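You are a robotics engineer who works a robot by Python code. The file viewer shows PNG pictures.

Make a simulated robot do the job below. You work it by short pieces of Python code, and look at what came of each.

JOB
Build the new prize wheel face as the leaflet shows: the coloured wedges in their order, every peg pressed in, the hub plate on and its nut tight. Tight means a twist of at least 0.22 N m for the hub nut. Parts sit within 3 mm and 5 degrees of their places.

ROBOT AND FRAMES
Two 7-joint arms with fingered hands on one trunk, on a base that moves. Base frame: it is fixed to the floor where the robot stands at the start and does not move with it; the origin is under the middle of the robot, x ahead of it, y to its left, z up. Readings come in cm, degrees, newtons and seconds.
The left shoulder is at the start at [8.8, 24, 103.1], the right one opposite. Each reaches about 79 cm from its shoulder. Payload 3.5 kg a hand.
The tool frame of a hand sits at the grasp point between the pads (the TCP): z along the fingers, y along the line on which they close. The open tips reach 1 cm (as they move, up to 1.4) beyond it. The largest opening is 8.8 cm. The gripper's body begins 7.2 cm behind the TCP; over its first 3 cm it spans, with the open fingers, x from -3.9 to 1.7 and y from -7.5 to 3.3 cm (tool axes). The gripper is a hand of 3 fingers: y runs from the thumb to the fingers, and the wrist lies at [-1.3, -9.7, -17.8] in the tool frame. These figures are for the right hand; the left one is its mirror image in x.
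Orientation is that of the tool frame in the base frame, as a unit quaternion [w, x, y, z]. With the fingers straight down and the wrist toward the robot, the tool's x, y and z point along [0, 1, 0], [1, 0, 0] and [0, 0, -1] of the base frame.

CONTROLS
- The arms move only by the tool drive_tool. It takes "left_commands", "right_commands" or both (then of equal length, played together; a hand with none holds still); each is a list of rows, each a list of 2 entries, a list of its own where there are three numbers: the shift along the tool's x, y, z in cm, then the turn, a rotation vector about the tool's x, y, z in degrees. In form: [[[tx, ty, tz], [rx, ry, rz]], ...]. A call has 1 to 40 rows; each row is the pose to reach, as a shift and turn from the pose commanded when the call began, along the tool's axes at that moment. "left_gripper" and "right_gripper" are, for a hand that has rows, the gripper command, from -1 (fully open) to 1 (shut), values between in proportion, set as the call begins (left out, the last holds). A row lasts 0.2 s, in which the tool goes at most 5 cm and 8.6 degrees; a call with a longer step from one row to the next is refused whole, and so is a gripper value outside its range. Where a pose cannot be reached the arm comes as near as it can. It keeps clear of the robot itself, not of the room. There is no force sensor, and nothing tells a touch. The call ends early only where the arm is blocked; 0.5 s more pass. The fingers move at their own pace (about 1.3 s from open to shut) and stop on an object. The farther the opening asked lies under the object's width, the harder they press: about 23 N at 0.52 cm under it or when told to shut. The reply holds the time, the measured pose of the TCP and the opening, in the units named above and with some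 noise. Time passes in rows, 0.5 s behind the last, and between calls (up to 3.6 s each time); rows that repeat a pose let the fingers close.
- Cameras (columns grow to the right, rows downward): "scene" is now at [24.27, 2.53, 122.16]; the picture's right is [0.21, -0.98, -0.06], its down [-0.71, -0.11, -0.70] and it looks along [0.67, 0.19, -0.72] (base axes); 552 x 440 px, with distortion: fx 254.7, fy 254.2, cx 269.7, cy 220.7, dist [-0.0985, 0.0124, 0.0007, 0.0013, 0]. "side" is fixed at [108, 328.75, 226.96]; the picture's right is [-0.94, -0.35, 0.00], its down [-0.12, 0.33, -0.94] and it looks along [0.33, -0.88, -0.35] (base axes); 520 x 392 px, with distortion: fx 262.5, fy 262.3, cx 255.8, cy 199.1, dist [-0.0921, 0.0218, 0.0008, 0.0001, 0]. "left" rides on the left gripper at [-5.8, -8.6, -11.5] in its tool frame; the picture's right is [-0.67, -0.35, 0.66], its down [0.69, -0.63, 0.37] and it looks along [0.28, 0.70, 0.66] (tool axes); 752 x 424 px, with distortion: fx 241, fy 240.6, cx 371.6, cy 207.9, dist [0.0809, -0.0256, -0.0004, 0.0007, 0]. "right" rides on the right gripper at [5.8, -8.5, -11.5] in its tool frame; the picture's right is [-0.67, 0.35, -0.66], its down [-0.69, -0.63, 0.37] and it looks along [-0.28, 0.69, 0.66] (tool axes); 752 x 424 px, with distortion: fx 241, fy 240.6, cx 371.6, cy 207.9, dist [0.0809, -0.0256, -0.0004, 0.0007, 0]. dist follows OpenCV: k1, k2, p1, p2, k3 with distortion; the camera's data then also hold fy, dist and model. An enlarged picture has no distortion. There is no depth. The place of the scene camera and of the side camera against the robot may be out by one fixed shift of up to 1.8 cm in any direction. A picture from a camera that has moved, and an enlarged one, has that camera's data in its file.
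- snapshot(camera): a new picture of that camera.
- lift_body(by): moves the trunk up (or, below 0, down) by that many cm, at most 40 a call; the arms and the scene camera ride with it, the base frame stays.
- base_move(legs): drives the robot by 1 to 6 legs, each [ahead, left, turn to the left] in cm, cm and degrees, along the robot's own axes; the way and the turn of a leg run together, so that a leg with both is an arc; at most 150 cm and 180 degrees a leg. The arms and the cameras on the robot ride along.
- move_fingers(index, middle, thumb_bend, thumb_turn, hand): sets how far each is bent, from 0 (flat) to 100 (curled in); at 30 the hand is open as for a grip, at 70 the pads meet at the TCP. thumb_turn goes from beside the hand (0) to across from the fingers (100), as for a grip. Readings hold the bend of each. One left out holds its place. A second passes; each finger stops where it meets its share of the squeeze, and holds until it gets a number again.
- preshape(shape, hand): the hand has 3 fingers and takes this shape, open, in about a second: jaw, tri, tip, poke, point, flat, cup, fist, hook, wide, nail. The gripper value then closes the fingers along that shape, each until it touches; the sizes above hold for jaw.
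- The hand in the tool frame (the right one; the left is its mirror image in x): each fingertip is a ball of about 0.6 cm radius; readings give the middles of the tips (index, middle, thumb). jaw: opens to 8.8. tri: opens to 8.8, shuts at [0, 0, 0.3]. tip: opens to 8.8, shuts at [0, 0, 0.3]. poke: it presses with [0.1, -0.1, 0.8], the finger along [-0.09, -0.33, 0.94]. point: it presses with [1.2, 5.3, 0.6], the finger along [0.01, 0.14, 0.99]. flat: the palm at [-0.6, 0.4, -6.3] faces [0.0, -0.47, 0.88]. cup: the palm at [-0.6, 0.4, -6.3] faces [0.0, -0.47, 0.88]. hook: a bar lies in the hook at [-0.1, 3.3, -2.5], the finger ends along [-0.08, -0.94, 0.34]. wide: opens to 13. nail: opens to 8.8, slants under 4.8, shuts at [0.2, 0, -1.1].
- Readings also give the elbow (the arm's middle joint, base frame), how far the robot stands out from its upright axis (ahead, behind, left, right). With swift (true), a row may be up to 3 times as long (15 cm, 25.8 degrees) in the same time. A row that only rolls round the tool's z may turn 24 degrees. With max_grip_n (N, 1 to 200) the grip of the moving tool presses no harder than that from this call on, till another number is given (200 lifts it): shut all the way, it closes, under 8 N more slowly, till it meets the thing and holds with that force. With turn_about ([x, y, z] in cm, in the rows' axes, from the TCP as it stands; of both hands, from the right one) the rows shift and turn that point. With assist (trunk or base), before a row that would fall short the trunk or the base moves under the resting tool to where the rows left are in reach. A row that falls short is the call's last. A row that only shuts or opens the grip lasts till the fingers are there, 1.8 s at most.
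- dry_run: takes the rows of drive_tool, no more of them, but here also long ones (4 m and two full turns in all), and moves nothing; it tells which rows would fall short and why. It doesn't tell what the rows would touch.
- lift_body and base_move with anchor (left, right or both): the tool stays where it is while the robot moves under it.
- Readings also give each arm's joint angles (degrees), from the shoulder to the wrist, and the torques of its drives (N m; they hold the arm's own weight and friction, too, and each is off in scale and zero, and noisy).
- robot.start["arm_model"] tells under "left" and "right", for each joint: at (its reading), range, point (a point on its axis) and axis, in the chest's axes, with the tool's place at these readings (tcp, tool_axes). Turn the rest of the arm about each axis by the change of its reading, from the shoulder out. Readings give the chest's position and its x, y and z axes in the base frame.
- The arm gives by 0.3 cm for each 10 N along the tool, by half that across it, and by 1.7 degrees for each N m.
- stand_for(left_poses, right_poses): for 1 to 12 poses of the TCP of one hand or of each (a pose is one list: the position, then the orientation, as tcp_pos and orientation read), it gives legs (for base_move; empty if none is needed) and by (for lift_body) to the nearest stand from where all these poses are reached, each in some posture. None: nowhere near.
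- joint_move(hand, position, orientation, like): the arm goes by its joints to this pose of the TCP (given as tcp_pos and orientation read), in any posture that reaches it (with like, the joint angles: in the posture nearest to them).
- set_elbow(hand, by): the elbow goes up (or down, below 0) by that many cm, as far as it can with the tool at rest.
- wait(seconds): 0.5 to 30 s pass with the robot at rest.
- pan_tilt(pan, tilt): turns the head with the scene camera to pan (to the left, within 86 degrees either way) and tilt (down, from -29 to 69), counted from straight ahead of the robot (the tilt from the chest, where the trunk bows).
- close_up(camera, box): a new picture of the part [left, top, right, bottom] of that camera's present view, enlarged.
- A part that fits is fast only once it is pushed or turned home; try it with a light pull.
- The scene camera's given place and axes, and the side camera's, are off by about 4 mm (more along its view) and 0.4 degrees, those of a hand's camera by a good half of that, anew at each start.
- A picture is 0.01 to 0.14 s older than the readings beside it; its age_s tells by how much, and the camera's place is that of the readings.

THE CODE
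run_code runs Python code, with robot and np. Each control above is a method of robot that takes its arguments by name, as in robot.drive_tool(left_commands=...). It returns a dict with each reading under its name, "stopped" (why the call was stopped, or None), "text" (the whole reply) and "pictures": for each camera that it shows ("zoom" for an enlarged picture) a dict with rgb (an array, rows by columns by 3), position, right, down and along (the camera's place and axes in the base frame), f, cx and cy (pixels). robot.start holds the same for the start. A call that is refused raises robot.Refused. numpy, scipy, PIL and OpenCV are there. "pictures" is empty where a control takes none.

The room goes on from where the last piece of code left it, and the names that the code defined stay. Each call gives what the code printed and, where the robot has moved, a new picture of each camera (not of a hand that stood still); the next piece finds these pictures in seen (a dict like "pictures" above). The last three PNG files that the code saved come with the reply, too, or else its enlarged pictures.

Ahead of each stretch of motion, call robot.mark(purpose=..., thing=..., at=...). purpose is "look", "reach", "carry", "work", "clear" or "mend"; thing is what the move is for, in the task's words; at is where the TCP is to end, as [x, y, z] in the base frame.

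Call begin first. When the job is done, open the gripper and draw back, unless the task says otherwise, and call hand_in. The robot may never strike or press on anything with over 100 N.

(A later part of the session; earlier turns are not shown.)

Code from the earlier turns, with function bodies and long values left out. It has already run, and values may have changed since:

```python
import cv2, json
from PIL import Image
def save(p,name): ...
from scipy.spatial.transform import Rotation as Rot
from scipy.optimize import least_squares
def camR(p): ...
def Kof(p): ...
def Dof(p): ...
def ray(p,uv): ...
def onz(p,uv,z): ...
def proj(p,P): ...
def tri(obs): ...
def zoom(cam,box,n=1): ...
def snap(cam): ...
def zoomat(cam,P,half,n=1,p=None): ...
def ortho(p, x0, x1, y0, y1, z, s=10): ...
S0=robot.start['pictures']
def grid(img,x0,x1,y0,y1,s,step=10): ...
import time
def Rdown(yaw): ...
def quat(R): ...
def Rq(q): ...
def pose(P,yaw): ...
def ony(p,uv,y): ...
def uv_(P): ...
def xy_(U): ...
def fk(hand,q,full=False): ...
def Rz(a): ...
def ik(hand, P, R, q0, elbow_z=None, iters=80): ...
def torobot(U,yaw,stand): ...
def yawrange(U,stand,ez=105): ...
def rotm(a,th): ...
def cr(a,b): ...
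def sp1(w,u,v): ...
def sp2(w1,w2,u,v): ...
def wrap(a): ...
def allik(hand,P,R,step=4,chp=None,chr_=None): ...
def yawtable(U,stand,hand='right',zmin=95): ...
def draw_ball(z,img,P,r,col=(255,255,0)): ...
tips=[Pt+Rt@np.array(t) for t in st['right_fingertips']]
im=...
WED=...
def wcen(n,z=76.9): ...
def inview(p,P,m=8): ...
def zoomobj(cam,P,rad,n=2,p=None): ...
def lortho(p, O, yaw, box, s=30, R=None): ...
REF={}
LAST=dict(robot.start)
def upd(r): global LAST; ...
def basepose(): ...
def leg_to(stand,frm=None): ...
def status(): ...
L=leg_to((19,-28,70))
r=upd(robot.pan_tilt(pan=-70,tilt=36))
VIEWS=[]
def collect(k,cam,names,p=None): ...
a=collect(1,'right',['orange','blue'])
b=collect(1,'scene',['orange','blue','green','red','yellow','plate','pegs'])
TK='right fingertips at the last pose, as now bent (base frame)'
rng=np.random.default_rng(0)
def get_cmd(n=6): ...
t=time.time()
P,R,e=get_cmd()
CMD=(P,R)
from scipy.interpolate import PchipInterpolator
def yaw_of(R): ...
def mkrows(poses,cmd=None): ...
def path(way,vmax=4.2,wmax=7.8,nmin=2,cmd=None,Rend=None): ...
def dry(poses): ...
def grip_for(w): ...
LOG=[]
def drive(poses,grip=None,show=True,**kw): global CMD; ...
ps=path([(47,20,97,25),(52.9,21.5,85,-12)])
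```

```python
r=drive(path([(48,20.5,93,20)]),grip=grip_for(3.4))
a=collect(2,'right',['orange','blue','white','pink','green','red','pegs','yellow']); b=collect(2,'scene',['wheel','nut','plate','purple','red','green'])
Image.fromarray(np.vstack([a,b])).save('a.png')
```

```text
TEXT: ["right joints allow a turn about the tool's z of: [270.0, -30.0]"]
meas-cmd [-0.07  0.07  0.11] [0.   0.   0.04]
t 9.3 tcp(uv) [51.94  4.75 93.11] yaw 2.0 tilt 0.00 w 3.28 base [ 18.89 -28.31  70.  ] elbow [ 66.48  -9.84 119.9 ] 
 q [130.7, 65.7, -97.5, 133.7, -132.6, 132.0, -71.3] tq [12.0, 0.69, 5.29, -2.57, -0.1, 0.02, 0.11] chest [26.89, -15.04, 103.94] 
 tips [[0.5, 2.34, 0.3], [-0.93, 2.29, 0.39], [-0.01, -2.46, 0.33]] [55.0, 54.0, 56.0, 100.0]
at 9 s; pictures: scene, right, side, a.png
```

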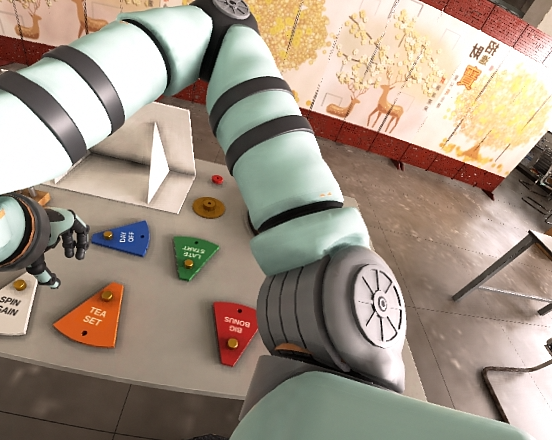

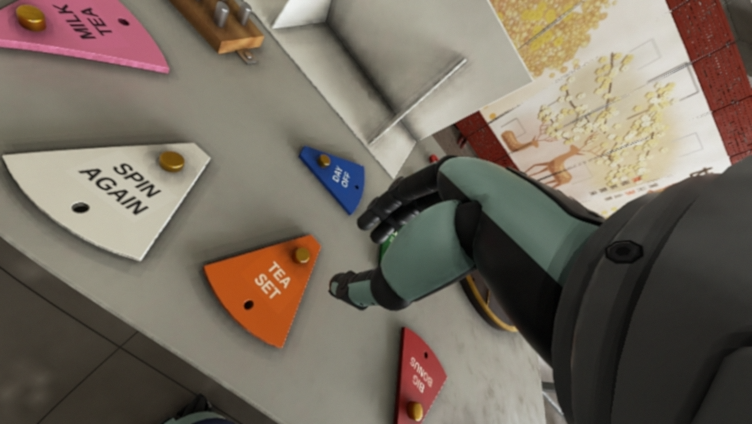

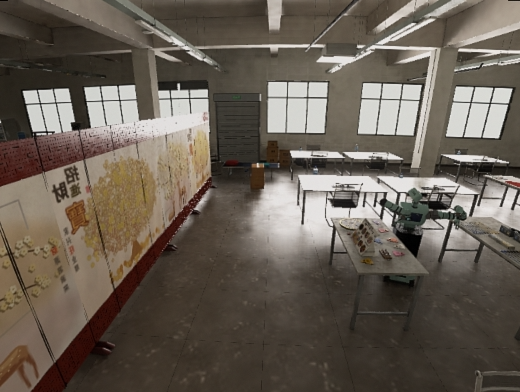

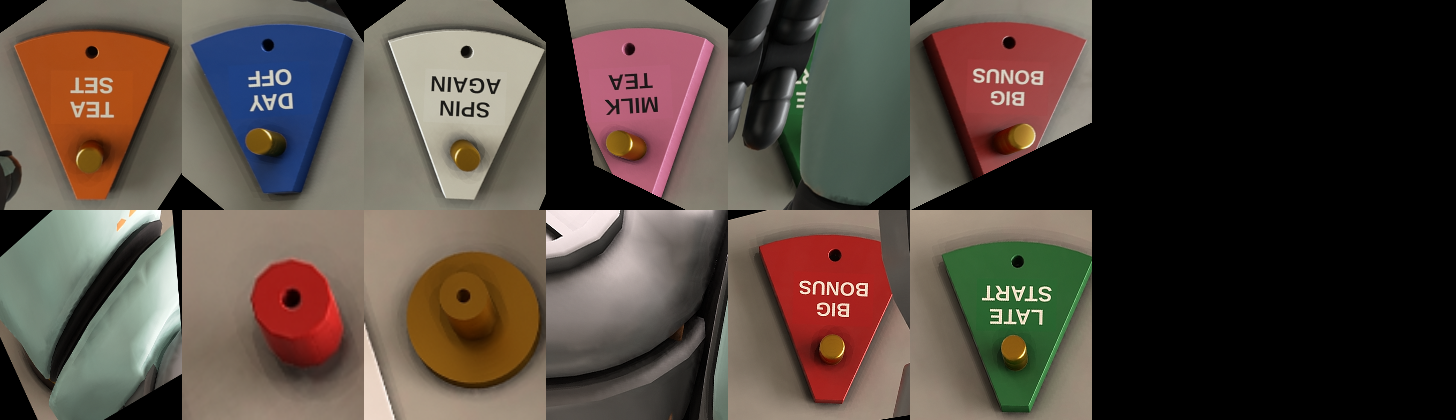

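```python
r=drive(path([(52.9,21.5,83.5,-12)]))
a=collect(3,'right',['orange','blue','white','pink','green','red','pegs','yellow'])
Image.fromarray(a).save('a.png')
```

```text
TEXT: ["right joints allow a turn about the tool's z of: [240.0, -60.0]"]
meas-cmd [0.13 0.09 0.05] [0.   0.   0.07]
code15:17: RuntimeWarning: invalid value encountered in arccos
  print('t',LAST['time_s'],'tcp(uv)',uv_(P),'yaw %.1f tilt %.2f'%(np.degrees(np.arctan2(R[1,1],R[0,1]))-18,np.degrees(np.arccos(-R[2,2]))),'w',LAST['right_grip_width'],'base',basepose(),'elbow',uv_(LAST['right_elbow']),'\n q',LAST['right_joint angles'],'tq',LAST['right_joint torques'],'chest',LAST['chest position'],'\n tips',LAST['right_fingertips'],LAST['right_bend'])
t 11.0 tcp(uv) [57.11  4.15 83.55] yaw -29.9 tilt nan w 3.28 base [ 18.89 -28.31  70.  ] elbow [ 68.91  -8.55 112.45] 
 q [112.6, 65.5, -100.0, 123.7, -134.1, 131.0, -48.6] tq [13.74, 1.23, 5.83, -0.98, 0.01, 0.22, 0.09] chest [26.92, -15.02, 103.94] 
 tips [[0.5, 2.34, 0.3], [-0.93, 2.29, 0.39], [-0.01, -2.46, 0.33]] [55.0, 54.0, 56.0, 100.0]
at 11 s; pictures: scene, right, side, a.png
```

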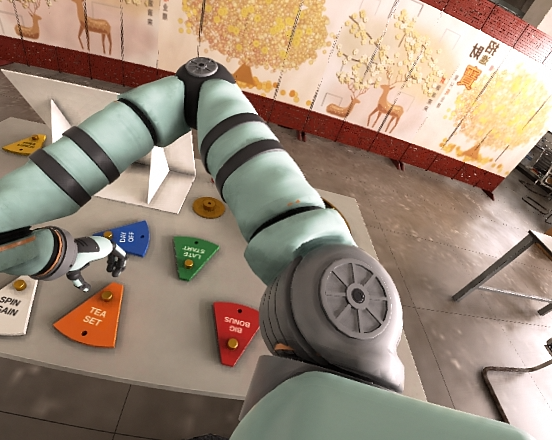

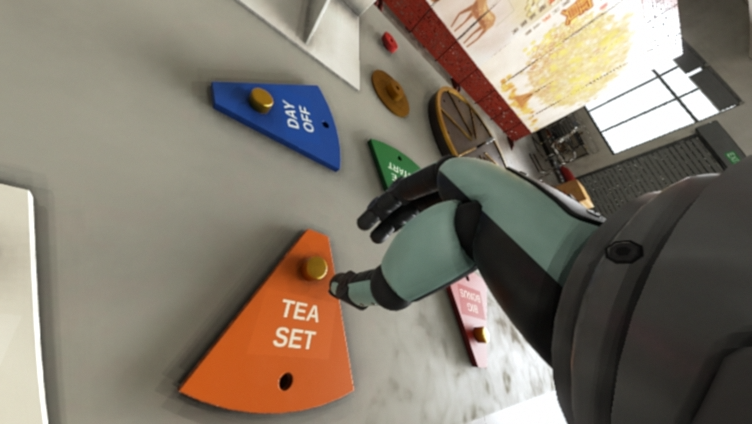

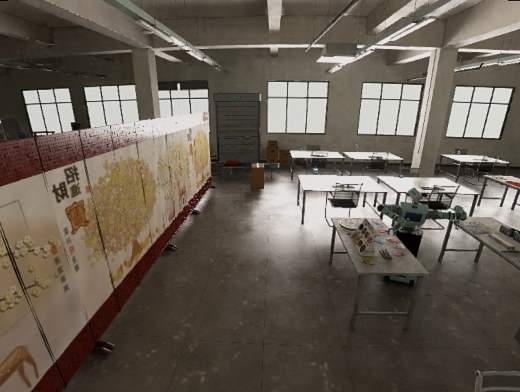

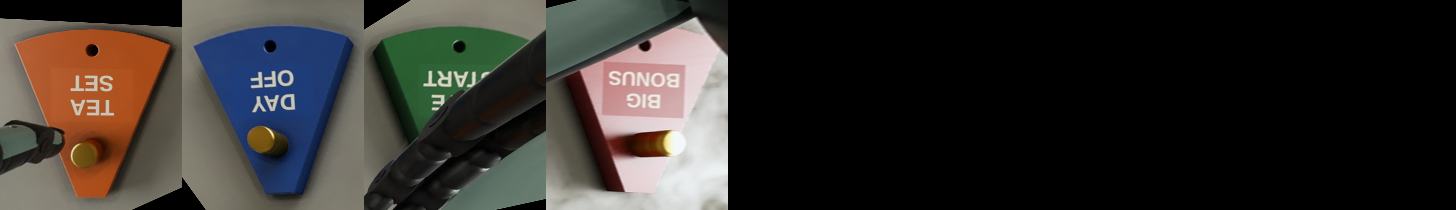

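```python
def status():
    P=np.array(LAST['right_tcp_pos']); R=Rq(LAST['right_orientation'])
    print('t',LAST['time_s'],'tcp',P,'uv',uv_(P)[:2],'yaw(base) %.1f'%yaw_of(R),'w',LAST['right_grip_width'],'base',basepose(),'elbow',uv_(LAST['right_elbow']).round(),'chest z',LAST['chest position'][2],'\n q',LAST['right_joint angles'],'tq',LAST['right_joint torques'],'\n tips',LAST['right_fingertips'],LAST['right_bend'])
SC=40.; TB=(1.7,5.8,-2.7,2.7)
def px2loc(uv,box,s=SC):
    uv=np.array(uv,float).reshape(-1,2); return np.c_[box[1]-uv[:,1]/s,box[3]-uv[:,0]/s,np.zeros(len(uv))]
def loc2px(L,box,s=SC):
    L=np.array(L,float).reshape(-1,3); return np.c_[(box[3]-L[:,1])*s,(box[1]-L[:,0])*s]
def gray(im):
    g=im.astype(np.float32).min(2) if False else im.astype(np.float32).mean(2)
    return g-cv2.GaussianBlur(g,(0,0),10)
TPTS=np.array([[2.7,-1.3,0],[2.7,1.3,0],[4.8,-1.3,0],[4.8,1.3,0]])
def match(tm,z,O,yaw,R=None,pad=1.6,mode=cv2.MOTION_AFFINE):
    box=(TB[0]-pad,TB[1]+pad,TB[2]-pad,TB[3]+pad)
    im=gray(lortho(z,O,yaw,box,SC,R)); 
    res=cv2.matchTemplate(im,tm,cv2.TM_CCOEFF_NORMED); _,mx,_,loc=cv2.minMaxLoc(res)
    Wm=np.float32([[1,0,loc[0]],[0,1,loc[1]]])
    try: cc,Wm=cv2.findTransformECC(tm,im,Wm,mode,(3,100,1e-6),None,5)
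    except cv2.error: return None,0
    q=loc2px(TPTS,TB)@Wm[:,:2].T+Wm[:,2]
    L=px2loc(q,box); Pw=L@(Rz(yaw) if R is None else R).T+O
    return proj(z,Pw),cc
def tmpl(z,O,yaw):
    b=(TB[0]-1,TB[1]+1,TB[2]-1,TB[3]+1); g=gray(lortho(z,O,yaw,b,SC)); return g[40:-40,40:-40].copy()
best={'orange':(3,'right'),'blue':(3,'right'),'white':(2,'right'),'pink':(2,'right'),'red':(1,'scene'),'green':(1,'scene')}
TM={}
for k,cam,n,z in VIEWS:
    if best.get(n)==(k,cam): TM[n]=tmpl(z,np.array([*WED[n][:2],76.9]),WED[n][2])
OBS=[]
for k,cam,n,z in VIEWS:
    if n in TM and not(cam=='scene' and k==2):
        uv,cc=match(TM[n],z,np.array([*WED[n][:2],76.9]),WED[n][2])
        print(k,cam,n,round(cc,3))
        if cc>0.88: OBS.append((k,cam,n,z,uv))
def corr(z,c,d=None):
    # c: mount correction in the camera's axes (shift cm, turn deg); d: pose noise of that view, base axes
    q=dict(z); C=camR(z); pos=np.array(z['position'],float)+C.T@c[:3]
    C=(C.T@Rot.from_rotvec(c[3:],degrees=True).as_matrix()).T
    if d is not None:
        pos=pos+d[:3]; C=C@Rot.from_rotvec(d[3:],degrees=True).as_matrix().T
    q['position']=pos; q['right'],q['down'],q['along']=C; return q
def pin(z,P):
    c=(np.array(P).reshape(-1,3)-z['position'])@np.array([z['right'],z['down'],z['along']]).T
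    return z['f']*c[:,:2]/c[:,2:]+[z['cx'],z['cy']]
def BA(OBS,sp=0.04,sr=0.06):
    cams=['right','left','scene']; views=sorted({(k,c) for k,c,*_ in OBS}); names=sorted({o[2] for o in OBS})
    def unpack(x):
        i=18; C={c:x[6*j:6*j+6] for j,c in enumerate(cams)}; D={v:x[i+6*j:i+6*j+6] for j,v in enumerate(views)}; i+=6*len(views)
        Wd={n:x[i+4*j:i+4*j+4] for j,n in enumerate(names)}; return C,D,Wd,x[-1]
    def f(x,ret=False):
        C,D,Wd,zt=unpack(x); r=[]
        for k,cam,n,z,uv in OBS:
            w=Wd[n]; P=((TPTS-TPTS.mean(0))*w[3]+TPTS.mean(0))@Rz(w[2]).T+[w[0],w[1],zt]
            e=(pin(corr(z,C[cam],D[k,cam]),P)-uv)/z['f']*1450/0.7
            r.append(e.ravel())
            if ret: print(k,cam,n,np.abs(e).max().round(2))
        for c in cams: r.append(C[c]/(np.r_[[0.22]*3,[0.22]*3] if c!='scene' else np.r_[[1.0]*3,[0.4]*3]))
        for v in views: r.append(D[v]/np.r_[[sp]*3,[sr]*3])
        return np.concatenate(r)
    x0=np.r_[np.zeros(18+6*len(views)),np.concatenate([[*WED[n],1] for n in names]),76.9]
    s=least_squares(f,x0,loss='soft_l1'); f(s.x,True); cov=np.linalg.inv(s.jac.T@s.jac)
    return unpack(s.x),unpack(np.sqrt(np.diag(cov))),s.cost
(C,D,Wd,zt),(sC,sD,sW,sz),cost=BA(OBS)
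print(cost,zt,sz)
for c in C: print(c,C[c],sC[c])
for v in D: print(v,D[v])
for n in Wd: print(n,Wd[n])
```

```text
0 scene orange 0.991
0 scene blue 0.113
0 scene red 0
0 scene white 0.989
0 scene pink 0.992
0 scene green 0.768
0 right orange 0.998
0 right blue 0.998
0 right red 0.973
0 right green 0.979
0 left orange 0.998
0 left blue 0.992
0 left white 0.996
0 left pink 0.918
0 left green 0.991
1 right orange 0.994
1 right blue 0.993
1 scene orange 0.988
1 scene blue 0.977
1 scene green 0.999
1 scene red 1.0
2 right orange 0.998
2 right blue 0.999
2 right white 1.0
2 right pink 1.0
2 right green 0.381
2 right red 0.979
3 right orange 1.0
3 right blue 1.0
3 right green 0.762
3 right red 0.833
0 scene orange 0.35
0 scene white 0.18
0 scene pink 0.24
0 right orange 0.26
0 right blue 0.3
0 right red 0.45
0 right green 0.42
0 left orange 0.27
0 left blue 0.43
0 left white 0.16
0 left pink 0.24
0 left green 0.34
1 right orange 0.34
1 right blue 0.33
1 scene orange 0.28
1 scene blue 0.33
1 scene green 0.43
1 scene red 0.5
2 right orange 0.2
2 right blue 0.27
2 right white 0.24
2 right pink 0.25
2 right red 0.27
3 right orange 0.24
3 right blue 0.32
13.99252916404204 77.08795287788337 0.19110297179413344
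right [ 0.19  0.1   0.07  0.02 -0.    0.22] [0.12 0.08 0.12 0.09 0.08 0.09]
left [ 0.16  0.05  0.06 -0.08  0.21  0.2 ] [0.14 0.11 0.13 0.1  0.12 0.11]
scene [-0.53 -0.06 -0.87  0.23  0.15  0.27] [0.1  0.15 0.14 0.11 0.13 0.11]
(0, 'left') [-0.   -0.   -0.    0.    0.01 -0.01]
(0, 'right') [ 0.01 -0.04 -0.02 -0.01 -0.03 -0.01]
(0, 'scene') [-0.01  0.01 -0.04 -0.03  0.07 -0.  ]
(1, 'right') [ 0.01  0.01 -0.01 -0.01  0.03  0.01]
(1, 'scene') [ 0.01 -0.    0.05  0.04 -0.07  0.01]
(2, 'right') [-0.13  0.   -0.   -0.03  0.04 -0.04]
(3, 'right') [ 0.04  0.01  0.04 -0.   -0.03  0.03]
blue [ 64.73  32.   -58.17   1.  ]
green [66.96 13.75 17.8   1.02]
orange [  52.95   21.37 -169.66    0.99]
pink [43.83 50.59  7.82  1.  ]
red [55.2  -2.22 13.81  1.01]
white [  46.99   35.31 -160.2     1.  ]
at 11 s; pictures: none, as the robot has not moved
```

```python
CAL=C
np.set_printoptions(precision=3)
for l in LOG:
    P,R=l['cmd']; p=l['cam']['right']; print(R.T@(p['position']-P),(camR(p)@R).ravel(), R.T@(np.array(l['r']['right_tcp_pos'])-P))
np.set_printoptions(precision=2)
def cz(cam,z): return corr(z,CAL[cam])
def circ(z,img,Cn,r,R=np.eye(3),col=(0,255,255)):
    th=np.linspace(0,2*np.pi,90); pts=proj(z,np.array(Cn)+r*np.c_[np.cos(th),np.sin(th),0*th]@R.T)
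    cv2.polylines(img,[np.round(pts*16).astype(np.int32)],True,col,1,cv2.LINE_AA,4)
def gam(im,g=0.7): return (255*(im/255.)**g).astype(np.uint8)
P,R=CMD; tips=[P+R@np.array(t) for t in LAST['right_fingertips']]
z=cz('right',zoom('right',[285,205,425,284+15],4)); im=gam(z['rgb'])
for t in tips: draw_ball(z,im,t,0.6)
Image.fromarray(cv2.resize(im,None,fx=1.6,fy=1.6,interpolation=cv2.INTER_CUBIC)).save('a.png')
zo=[v[3] for v in VIEWS if v[:3]==(3,'right','orange')][0]; zo=corr(zo,CAL['right'],D[3,'right'])
O=np.array([*Wd['orange'][:2],zt]); bx=(-4,10,-6.5,6.5)
im=grid(lortho(zo,O,Wd['orange'][2],bx,70),*bx,70,1); Image.fromarray(im).save('b.png')
```

```text
Traceback (most recent call last):
  File "code21", line 5, in <module>
    P,R=l['cmd']; p=l['cam']['right']; print(R.T@(p['position']-P),(camR(p)@R).ravel(), R.T@(np.array(l['r']['right_tcp_pos'])-P))
                    ~~~~~~~~^^^^^^^^^
KeyError: 'right'
at 11 s; pictures: none, as the robot has not moved
```

```python
for l,k in zip(LOG,(2,3)):
    P,R=l['cmd']; p=[v[3] for v in VIEWS if v[:2]==(k,'right')][0]; print(R.T@(p['position']-P),(camR(p)@R).ravel(), R.T@(np.array(l['r']['right_tcp_pos'])-P))
np.set_printoptions(precision=2)
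def cz(cam,z): return corr(z,CAL[cam])
def circ(z,img,Cn,r,R=np.eye(3),col=(0,255,255)):
    th=np.linspace(0,2*np.pi,90); pts=proj(z,np.array(Cn)+r*np.c_[np.cos(th),np.sin(th),0*th]@R.T)
    cv2.polylines(img,[np.round(pts*16).astype(np.int32)],True,col,1,cv2.LINE_AA,4)
def gam(im,g=0.7): return (255*(im/255.)**g).astype(np.uint8)
P,R=CMD; tips=[P+R@np.array(t) for t in LAST['right_fingertips']]
z=cz('right',zoom('right',[270,205,440,305],4)); im=gam(z['rgb'])
for t in tips: draw_ball(z,im,t,0.6)
Image.fromarray(cv2.resize(im,None,fx=1.6,fy=1.6,interpolation=cv2.INTER_CUBIC)).save('a.png')
zo=[v[3] for v in VIEWS if v[:3]==(3,'right','orange')][0]; zo=corr(zo,CAL['right'],D[3,'right'])
O=np.array([*Wd['orange'][:2],zt]); bx=(-4,10,-6.5,6.5)
im=grid(lortho(zo,O,Wd['orange'][2],bx,70),*bx,70,1); Image.fromarray(im).save('b.png')
```

```text
[  5.783  -8.462 -11.62 ] [-0.67   0.349 -0.655 -0.686 -0.629  0.366 -0.284  0.694  0.661] [ 0.09  -0.042 -0.11 ]
[  5.854  -8.534 -11.55 ] [-0.67   0.35  -0.654 -0.684 -0.632  0.363 -0.286  0.692  0.663] [ 0.115  0.108 -0.05 ]
at 11 s; pictures: a.png, b.png
```

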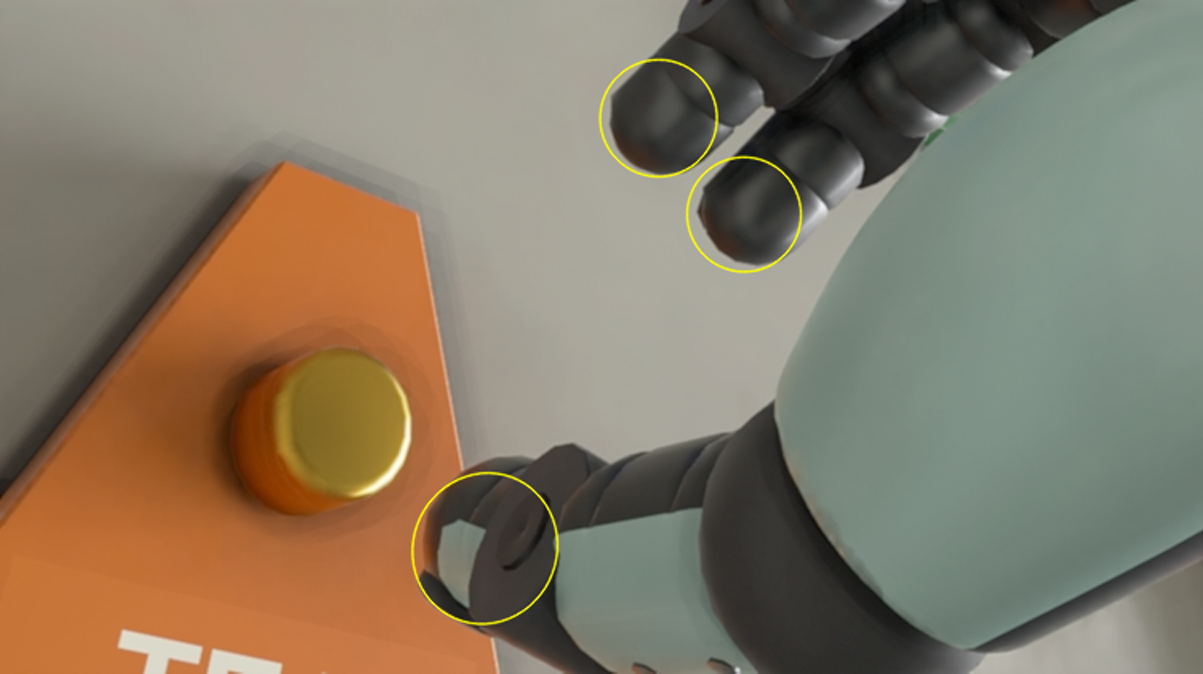

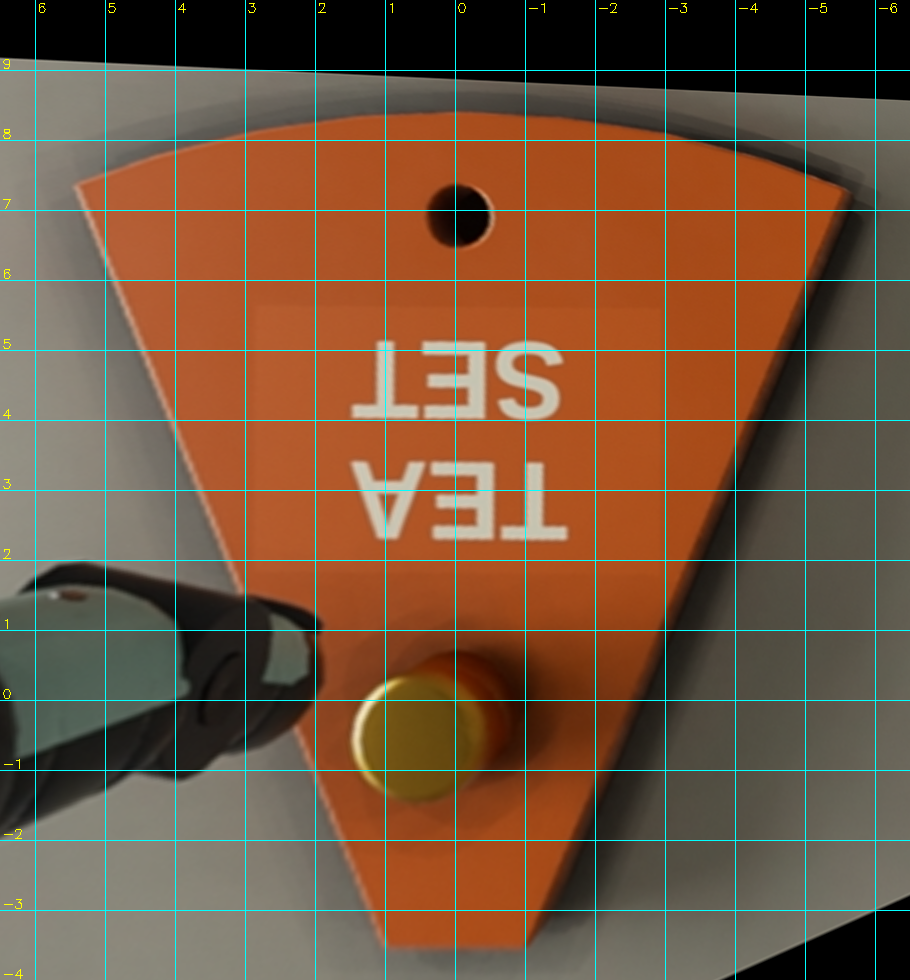

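```python
ZT=77.09
kn=np.array([*Wd['orange'][:2],0])+Rz(Wd['orange'][2])@[-0.12,0,0]
def tcp_for(Pobj,yaw,off=(-0.2,0.0)):
    return np.array(Pobj[:2])-(Rdown(yaw)@[off[0],off[1],0])[:2]
g=tcp_for(kn,-12); print(kn,g)
r=drive(path([(*g,80.5,-12),(*g,78.22,-12)],vmax=2.2))
r=drive([CMD],grip=1)
z=cz('right',zoom('right',[270,205,440,305],2)); save(z,'a.png')
z=zoomat('scene',[*g,78],46,2); save(z,'b.png')
```

```text
[53.07 21.39  0.  ] [53.11 21.59]
TEXT: ["right joints allow a turn about the tool's z of: [230.0, -70.0]"]
meas-cmd [ 0.09  0.03 -0.1 ] [-0.09 -0.07  0.07]
t 12.2 tcp [53.2  21.62 78.12] uv [57.28  4.12] yaw(base) -11.9 w 3.28 base [ 18.89 -28.31  70.  ] elbow [ 69.  -8. 109.] chest z 103.87 
 q [104.6, 62.7, -100.2, 122.0, -138.6, 127.2, -44.1] tq [13.82, 2.09, 6.06, 0.39, 0.02, 0.12, 0.11] 
 tips [[0.5, 2.34, 0.3], [-0.93, 2.29, 0.39], [-0.01, -2.46, 0.33]] [55.0, 54.0, 56.0, 100.0]
TEXT: ["right joints allow a turn about the tool's z of: [230.0, -70.0]"]
meas-cmd [ 0.08  0.03 -0.1 ] [-0.09 -0.07  0.07]
t 13.5 tcp [53.19 21.62 78.12] uv [57.27  4.13] yaw(base) -11.9 w 0.87 base [ 18.89 -28.31  70.  ] elbow [ 69.  -8. 109.] chest z 103.89 
 q [104.6, 62.7, -100.2, 121.9, -138.6, 127.2, -44.1] tq [13.41, 1.68, 5.89, 0.2, 0.05, 0.28, 0.14] 
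 tips [[0.55, 1.08, 0.4], [-1.0, 0.99, 0.35], [0.02, -1.19, 0.19]] [66.0, 67.0, 65.0, 100.0]
at 13 s; pictures: scene, right, side, a.png, b.png
```

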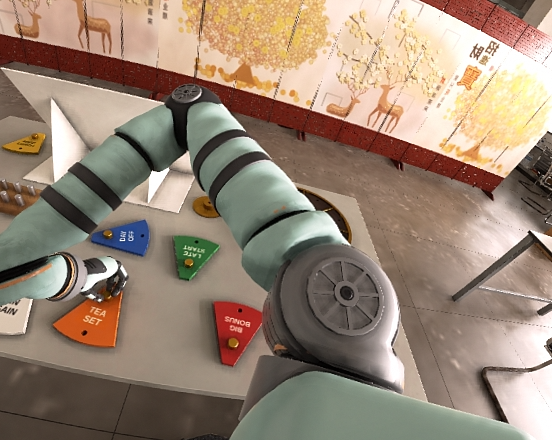

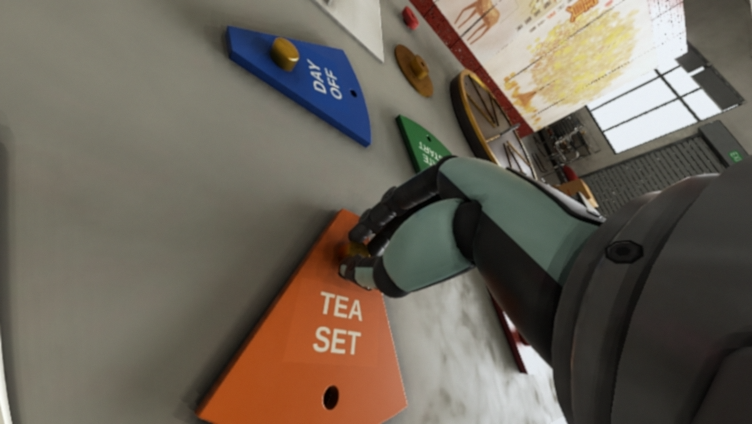

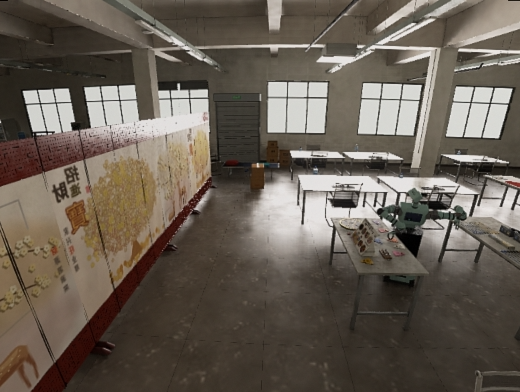

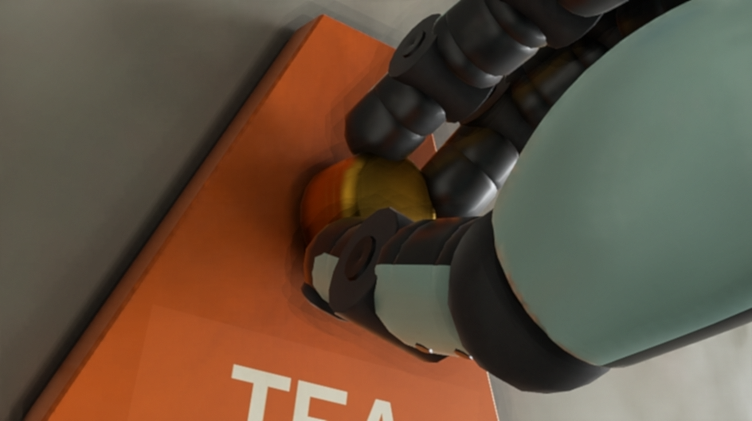

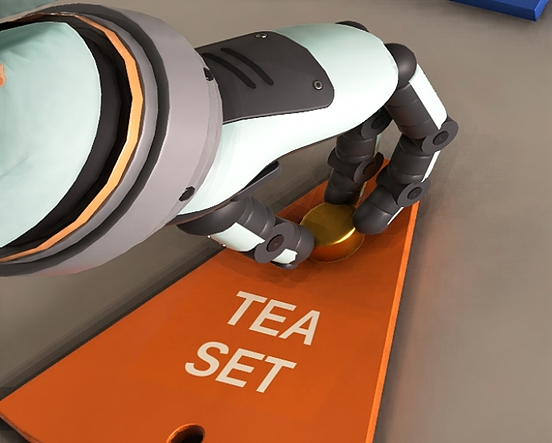

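```python
z=zoomobj('right',wcen('orange'),7,3); VIEWS.append((4,'right','orange',z)); ZG=z; PG=(np.array(LAST['right_tcp_pos']),Rq(LAST['right_orientation']))
a=collect(4,'right',['blue'])
robot.mark(purpose='carry',thing='orange wedge',at=[93.9,-11.8,81])
ps=path([(*g,81,-12),(60,15,88,-2),(92.5,-11.5,89,53)]); print(len(ps),dry(ps))
r=drive(ps)
```

```text
15 right hand would fall short: row 5, 6, 7, 8, 9, 10, 11, 12, 13, 14, 15 (row 5: joint 4 at its end (1 is at the shoulder); short by 3.0 cm and 3.0 degrees; another posture of the arm reaches the last pose; with assist the robot looks for a place from which the rows are in reach)
TEXT: ['right hand out of reach, approached as far as the arm can: row 5 (row 5: joint 4 at its end (1 is at the shoulder); short by 2.8 cm and 3.0 degrees)', "right joints allow a turn about the tool's z of: [230.0, 0.0]"]
meas-cmd [ 0.07  0.03 -0.23] [-0.02 -0.   -0.09]
t 15.1 tcp [60.4  14.86 87.81] uv [62.04 -4.53] yaw(base) -1.8 w 0.0 base [ 18.89 -28.31  70.  ] elbow [ 72. -20. 118.] chest z 103.86 
 q [133.4, 88.2, -118.6, 144.3, -137.0, 126.8, -59.6] tq [8.86, -1.45, 4.87, -1.02, -0.03, 0.22, 0.11] 
 tips [[0.53, -0.1, 0.26], [-1.15, 0.1, 0.21], [-0.22, 0.41, -0.06]] [72.0, 72.0, 74.0, 100.0]
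at 15 s; pictures: scene, right, side, 289_zoom.png, 290_zoom.png, 291_zoom.png
```

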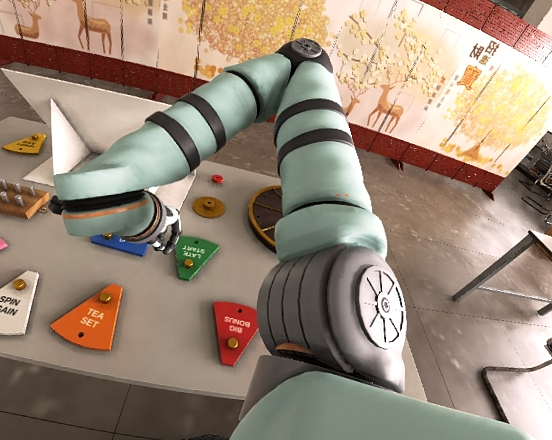

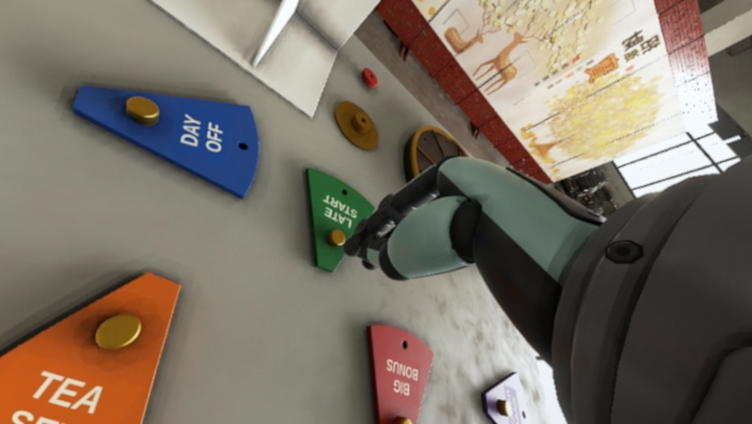

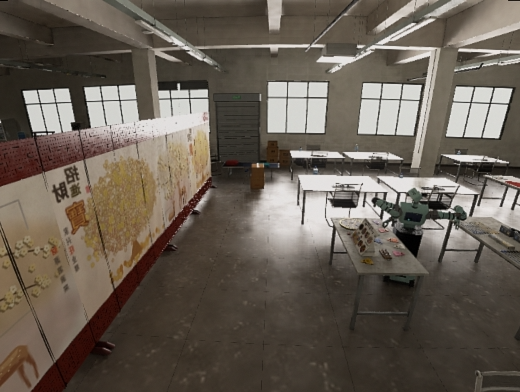

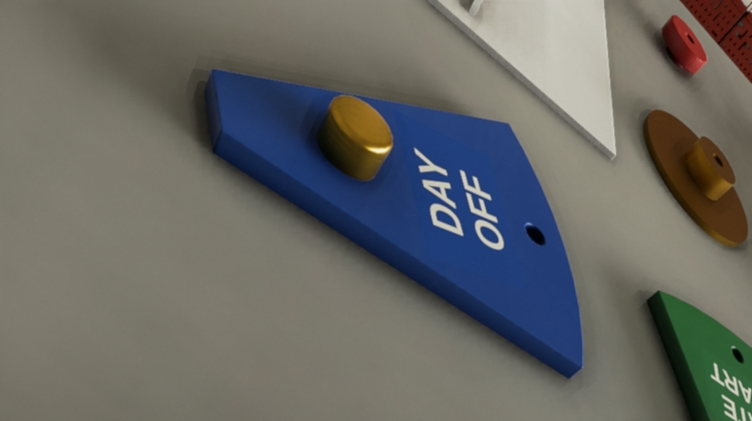

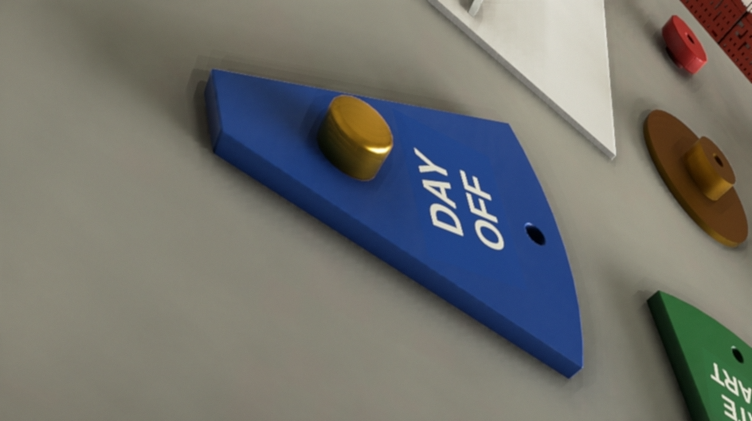

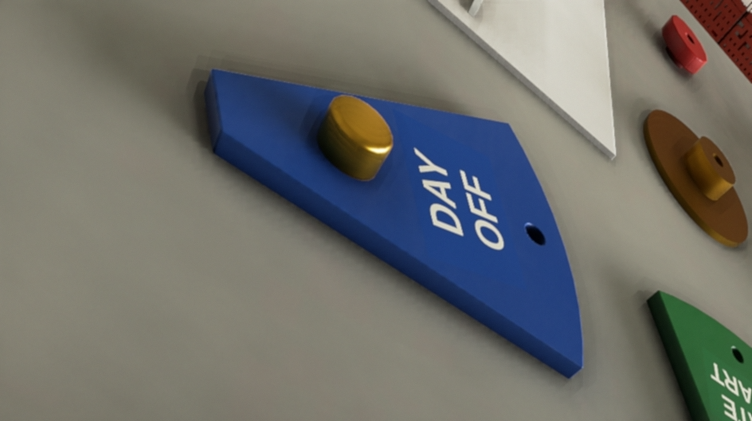

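```python
save(ZG,'a.png')
z=zoomobj('right',wcen('orange'),8,3); VIEWS.append((5,'right','orange',z))
a=collect(5,'right',['blue','green','red','purple','plate','nut','wheel']); b=collect(5,'scene',['orange','wheel'])
def wedge_xy(z,n,guess=None,zt=None):
    g=guess or WED[n]; zt=zt or ZT
    uv,cc=match(TM[n],z,np.array([g[0],g[1],zt]),g[2])
    Pw=onz(z,uv,zt); a=TPTS-TPTS.mean(0); b=Pw-Pw.mean(0)
    ang=np.degrees(np.arctan2((a[:,0]*b[:,1]-a[:,1]*b[:,0]).sum(),(a[:,:2]*b[:,:2]).sum())); sc=np.sqrt((b[:,:2]**2).sum()/(a**2).sum())
    O=Pw.mean(0)-Rz(ang)@TPTS.mean(0)
    return np.array([O[0],O[1],ang]),round(sc,4),round(cc,3)
print('before',Wd['orange'])
print('gripped',wedge_xy(cz('right',ZG),'orange'))
print('now',wedge_xy(cz('right',z),'orange'),wedge_xy(cz('scene',VIEWS[-2][3]),'orange'))
Image.fromarray(np.vstack([a,b])).save('b.png')
print(LOG[-2]['r']['right_tcp_pos'],Rq(LOG[-2]['r']['right_orientation']).T@(ZG['position']-LOG[-2]['cmd'][0]))
```

```text
before [  52.95   21.37 -169.66    0.99]
gripped (array([  52.94,   21.48, -169.29]), np.float64(0.9872), 0.998)
now (array([  52.56,   21.4 , -171.91]), np.float64(0.9888), 0.773) (array([  52.44,   21.22, -171.7 ]), np.float64(0.9889), 0.988)
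[53.19, 21.62, 78.12] [  5.84  -8.49 -11.5 ]
at 15 s; pictures: a.png, b.png
```

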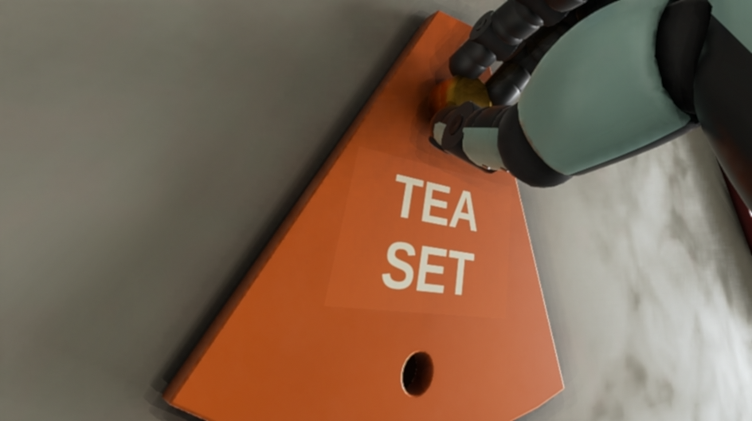

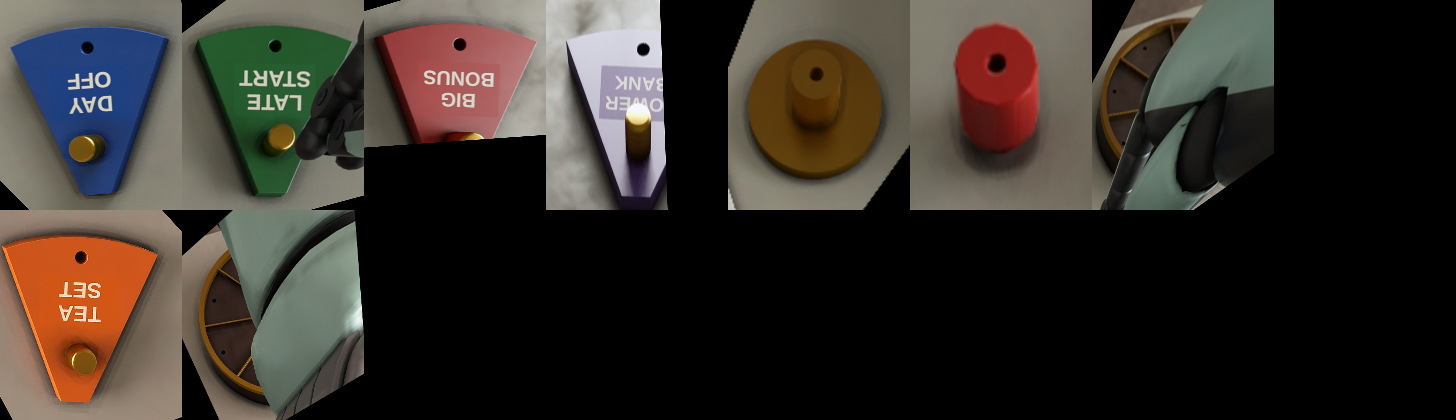

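```python
zh=zoom('right',[270,205,440,305]); 
for k in ['position','right','down','along']: zh[k]=ZG[k]
zh=cz('right',zh)
zs=cz('scene',zoomat('scene',[*g,78],46,1))
for nm,a,b in [('index',(383,128),(372,217)),('middle',(462,183),(343,192)),('knob top',(388,205),(331,221)),('T of TEA corner',(233,366),(239,292))]:
    X,e=tri([(zh,a),(zs,b)]); print(nm,X,e)
P,R=np.array([53.19,21.62,78.12]),Rdown(-11.9)
print([P+R@np.array(t) for t in [[0.55,1.08,0.4],[-1.0,0.99,0.35],[0.02,-1.19,0.19]]])
# knob and wedge height from a low view of the blue wedge
zb=cz('right',[v[3] for v in VIEWS if v[:3]==(4,'right','blue')][0]); w,sc,cc=wedge_xy(zb,'blue'); print(w,sc,cc)
kb=np.array([w[0],w[1],ZT])
im=gam(zb['rgb']); 
print(tri([(zb,(358,122)),(cz('right',[v[3] for v in VIEWS if v[:3]==(2,'right','blue')][0]),proj(cz('right',[v[3] for v in VIEWS if v[:3]==(2,'right','blue')][0]),kb+[0,0,1.2]))]))
def side_ortho(z,O,half=2.5,z0=-1.5,z1=2.5,s=120):
    d=np.array(O)-z['position']; d[2]=0; d/=np.linalg.norm(d); R=np.c_[[0,0,1.],np.cross([0,0,1.],d),-d]
    return grid(lortho(z,np.array(O),0,(z0,z1,-half,half),s,R),z0,z1,-half,half,s,0.5)
c0=onz(zb,(355,153),ZT); print(c0)
Image.fromarray(side_ortho(zb,c0)).save('a.png')
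A=onz(zb,(582,368),ZT); Image.fromarray(side_ortho(zb,A)).save('b.png')
```

```text
index [54.7  21.17 76.76] [array([-6.9, 21.9]), array([  4.3, -10.8])]
middle [53.52 21.07 79.23] [array([ 3. , -9.1]), array([-1.8,  4.1])]
knob top [53.18 21.39 77.91] [array([-0.5,  1.5]), array([ 0.3, -0.7])]
T of TEA corner [50.36 22.47 76.84] [array([-2.1,  4.7]), array([ 1.4, -1.9])]
[array([54.36, 21.94, 77.72]), array([53.95, 20.44, 77.77]), array([52.03, 21.88, 77.93])]
[ 64.67  32.09 -58.21] 0.9942 0.999
(array([65.06, 32.14, 77.84]), [array([-2.1, -4.4]), array([0.5, 3.5])])
[64.86 31.7  77.09]
at 15 s; pictures: a.png, b.png
```

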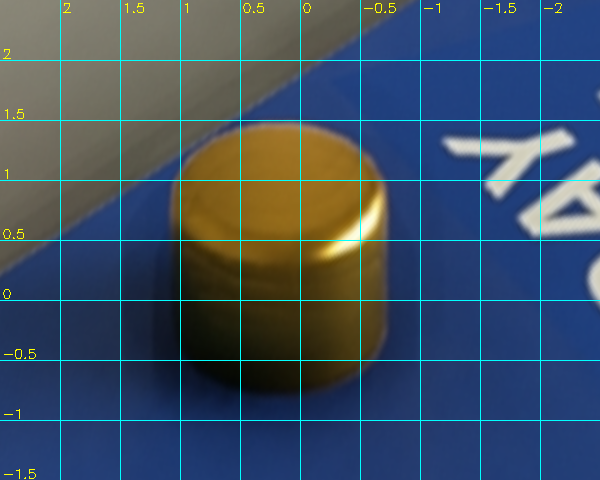

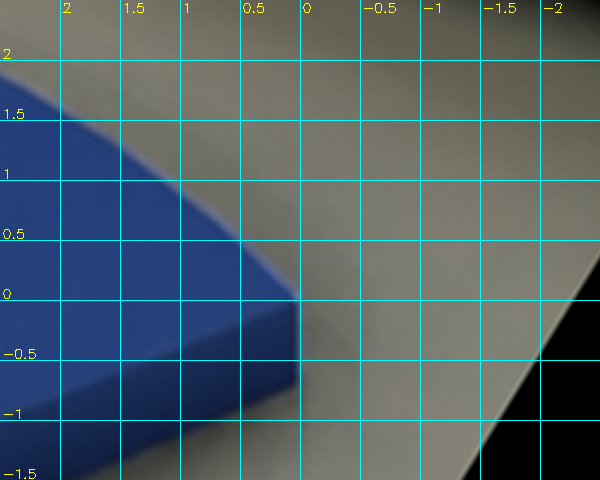

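```python
for nm,a,b in [('index',(383,128),(343,190)),('middle',(462,183),(372,217))]:
    X,e=tri([(zh,a),(zs,b)]); print(nm,X,e)
im=gam(cz('right',ZG)['rgb']); zz=cz('right',ZG)
for t in [[0.55,1.08,0.4],[-1.0,0.99,0.35],[0.02,-1.19,0.19]]: draw_ball(zz,im,P+R@np.array(t),0.55)
circ(zz,im,[53.07,21.5,ZT+1.1],0.9)
Image.fromarray(cv2.resize(im[0:200,380:600],None,fx=4.5,fy=4.5,interpolation=cv2.INTER_CUBIC)).save('a.png')
# new fit with the close views added
for k,cam,n,z in VIEWS:
    if k in (4,5) and cam=='right' and n in ('blue','green','red'):
        uv,cc=match(TM[n],z,np.array([*WED[n][:2],76.9]),WED[n][2]); print(k,n,cc)
        if cc>0.88: OBS.append((k,cam,n,z,uv))
uv,cc=match(TM['orange'],ZG,np.array([*WED['orange'][:2],76.9]),WED['orange'][2])
(C,D,Wd,zt),(sC,sD,sW,sz),cost=BA(OBS)
print(cost,zt,sz)
for c in C: print(c,C[c],sC[c])
for v in D: print(v,D[v])
```

```text
index [54.24 21.89 78.  ] [array([-0.6,  1.8]), array([ 0.4, -0.9])]
middle [53.92 20.32 78.16] [array([-3. ,  9.4]), array([ 1.9, -4.5])]
4 blue 0.9985810091656454
5 blue 0.9982821855368542
5 green 0.9775901042033702
5 red 0.9829454308248101
0 scene orange 0.34
0 scene white 0.19
0 scene pink 0.22
0 right orange 0.29
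0 right blue 0.3
0 right red 0.43
0 right green 0.46
0 left orange 0.25
0 left blue 0.5
0 left white 0.15
0 left pink 0.23
0 left green 0.43
1 right orange 0.41
1 right blue 0.37
1 scene orange 0.27
1 scene blue 0.31
1 scene green 0.5
1 scene red 0.5
2 right orange 0.25
2 right blue 0.29
2 right white 0.23
2 right pink 0.26
2 right red 0.35
3 right orange 0.22
3 right blue 0.29
4 right blue 0.37
5 right blue 0.39
5 right green 0.67
5 right red 0.27
18.259943982645137 77.01991336284392 0.17494133237025228
right [ 0.19  0.08  0.07  0.04 -0.01  0.18] [0.12 0.07 0.12 0.09 0.07 0.09]
left [ 0.14  0.09  0.06 -0.12  0.17  0.16] [0.13 0.1  0.13 0.1  0.12 0.11]
scene [-0.51 -0.09 -0.86  0.24  0.11  0.22] [0.1  0.15 0.14 0.12 0.12 0.11]
(0, 'left') [-0.   -0.   -0.    0.    0.02 -0.  ]
(0, 'right') [ 0.01 -0.04 -0.02 -0.   -0.05  0.01]
(0, 'scene') [-0.02  0.01 -0.04 -0.03  0.1   0.  ]
(1, 'right') [ 0.01  0.   -0.01 -0.02  0.03  0.02]
(1, 'scene') [ 0.01  0.    0.05  0.04 -0.09  0.01]
(2, 'right') [-0.12  0.03 -0.02 -0.01  0.05 -0.01]
(3, 'right') [ 0.06  0.07  0.01  0.02 -0.02  0.04]
(4, 'right') [-0.   -0.01  0.   -0.01  0.   -0.01]
(5, 'right') [-0.01 -0.04  0.04 -0.03 -0.01 -0.05]
at 15 s; pictures: a.png
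```

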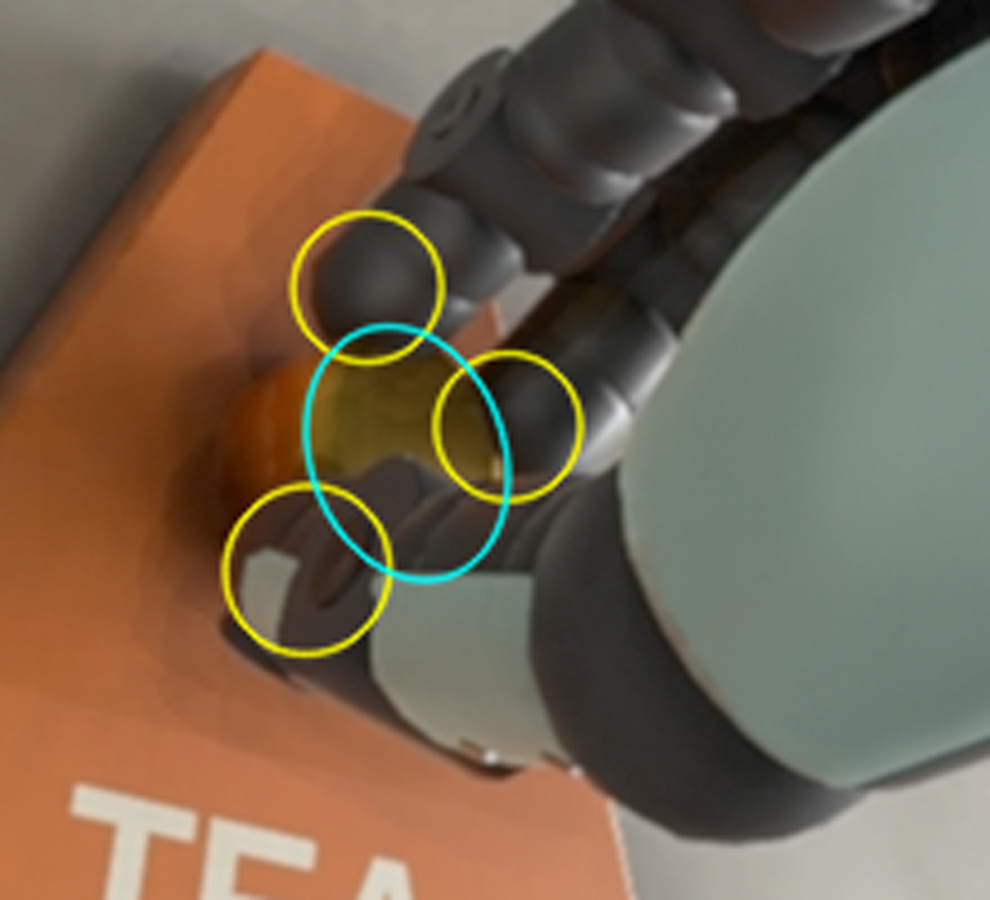

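```python
CAL=C; ZT=77.02
def go(way,grip=None,vmax=4.2,wmax=7.8,check=True,Rend=None,**kw):
    ps=path(way,vmax=vmax,wmax=wmax,Rend=Rend)
    if check:
        d=dry(ps)
        if not d.startswith('every row'): raise RuntimeError('not moved: '+d)
    return drive(ps,grip=grip,**kw)
WED['orange']=(52.5,21.35,-171.8)
kn=np.array([52.5,21.35,0])+Rz(-171.8)@[-0.12,0,0]; g=tcp_for(kn,-12)
robot.mark(purpose='mend',thing='orange wedge',at=[*map(float,g),77.6])
r=go([(55,19.5,84.5,-9),(*g,80.5,-12)],grip=grip_for(3.1),vmax=3)
z=zoomobj('right',wcen('orange'),7,3); VIEWS.append((6,'right','orange',z)); print(wedge_xy(cz('right',z),'orange'))
z=cz('right',zoom('right',[270,205,440,305],2)); save(z,'a.png')
```

```text
TEXT: ["right joints allow a turn about the tool's z of: [200.0, -70.0]"]
meas-cmd [-0.01 -0.04 -0.16] [-0.23  0.11 -0.02]
t 16.8 tcp [52.65 21.52 80.34] uv [56.72  4.2 ] yaw(base) -12.0 w 3.06 base [ 18.89 -28.31  70.  ] elbow [ 68.  -7. 113.] chest z 103.85 
 q [116.2, 61.4, -109.8, 122.6, -127.0, 118.4, -39.3] tq [13.08, 1.56, 5.73, -0.28, 0.09, 0.16, 0.1] 
 tips [[0.5, 2.13, 0.4], [-0.88, 2.05, 0.29], [-0.01, -2.26, 0.15]] [56.0, 56.0, 56.0, 100.0]
(array([  52.58,   21.23, -171.5 ]), np.float64(0.9985), 0.97)
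at 17 s; pictures: scene, right, side, a.png
```

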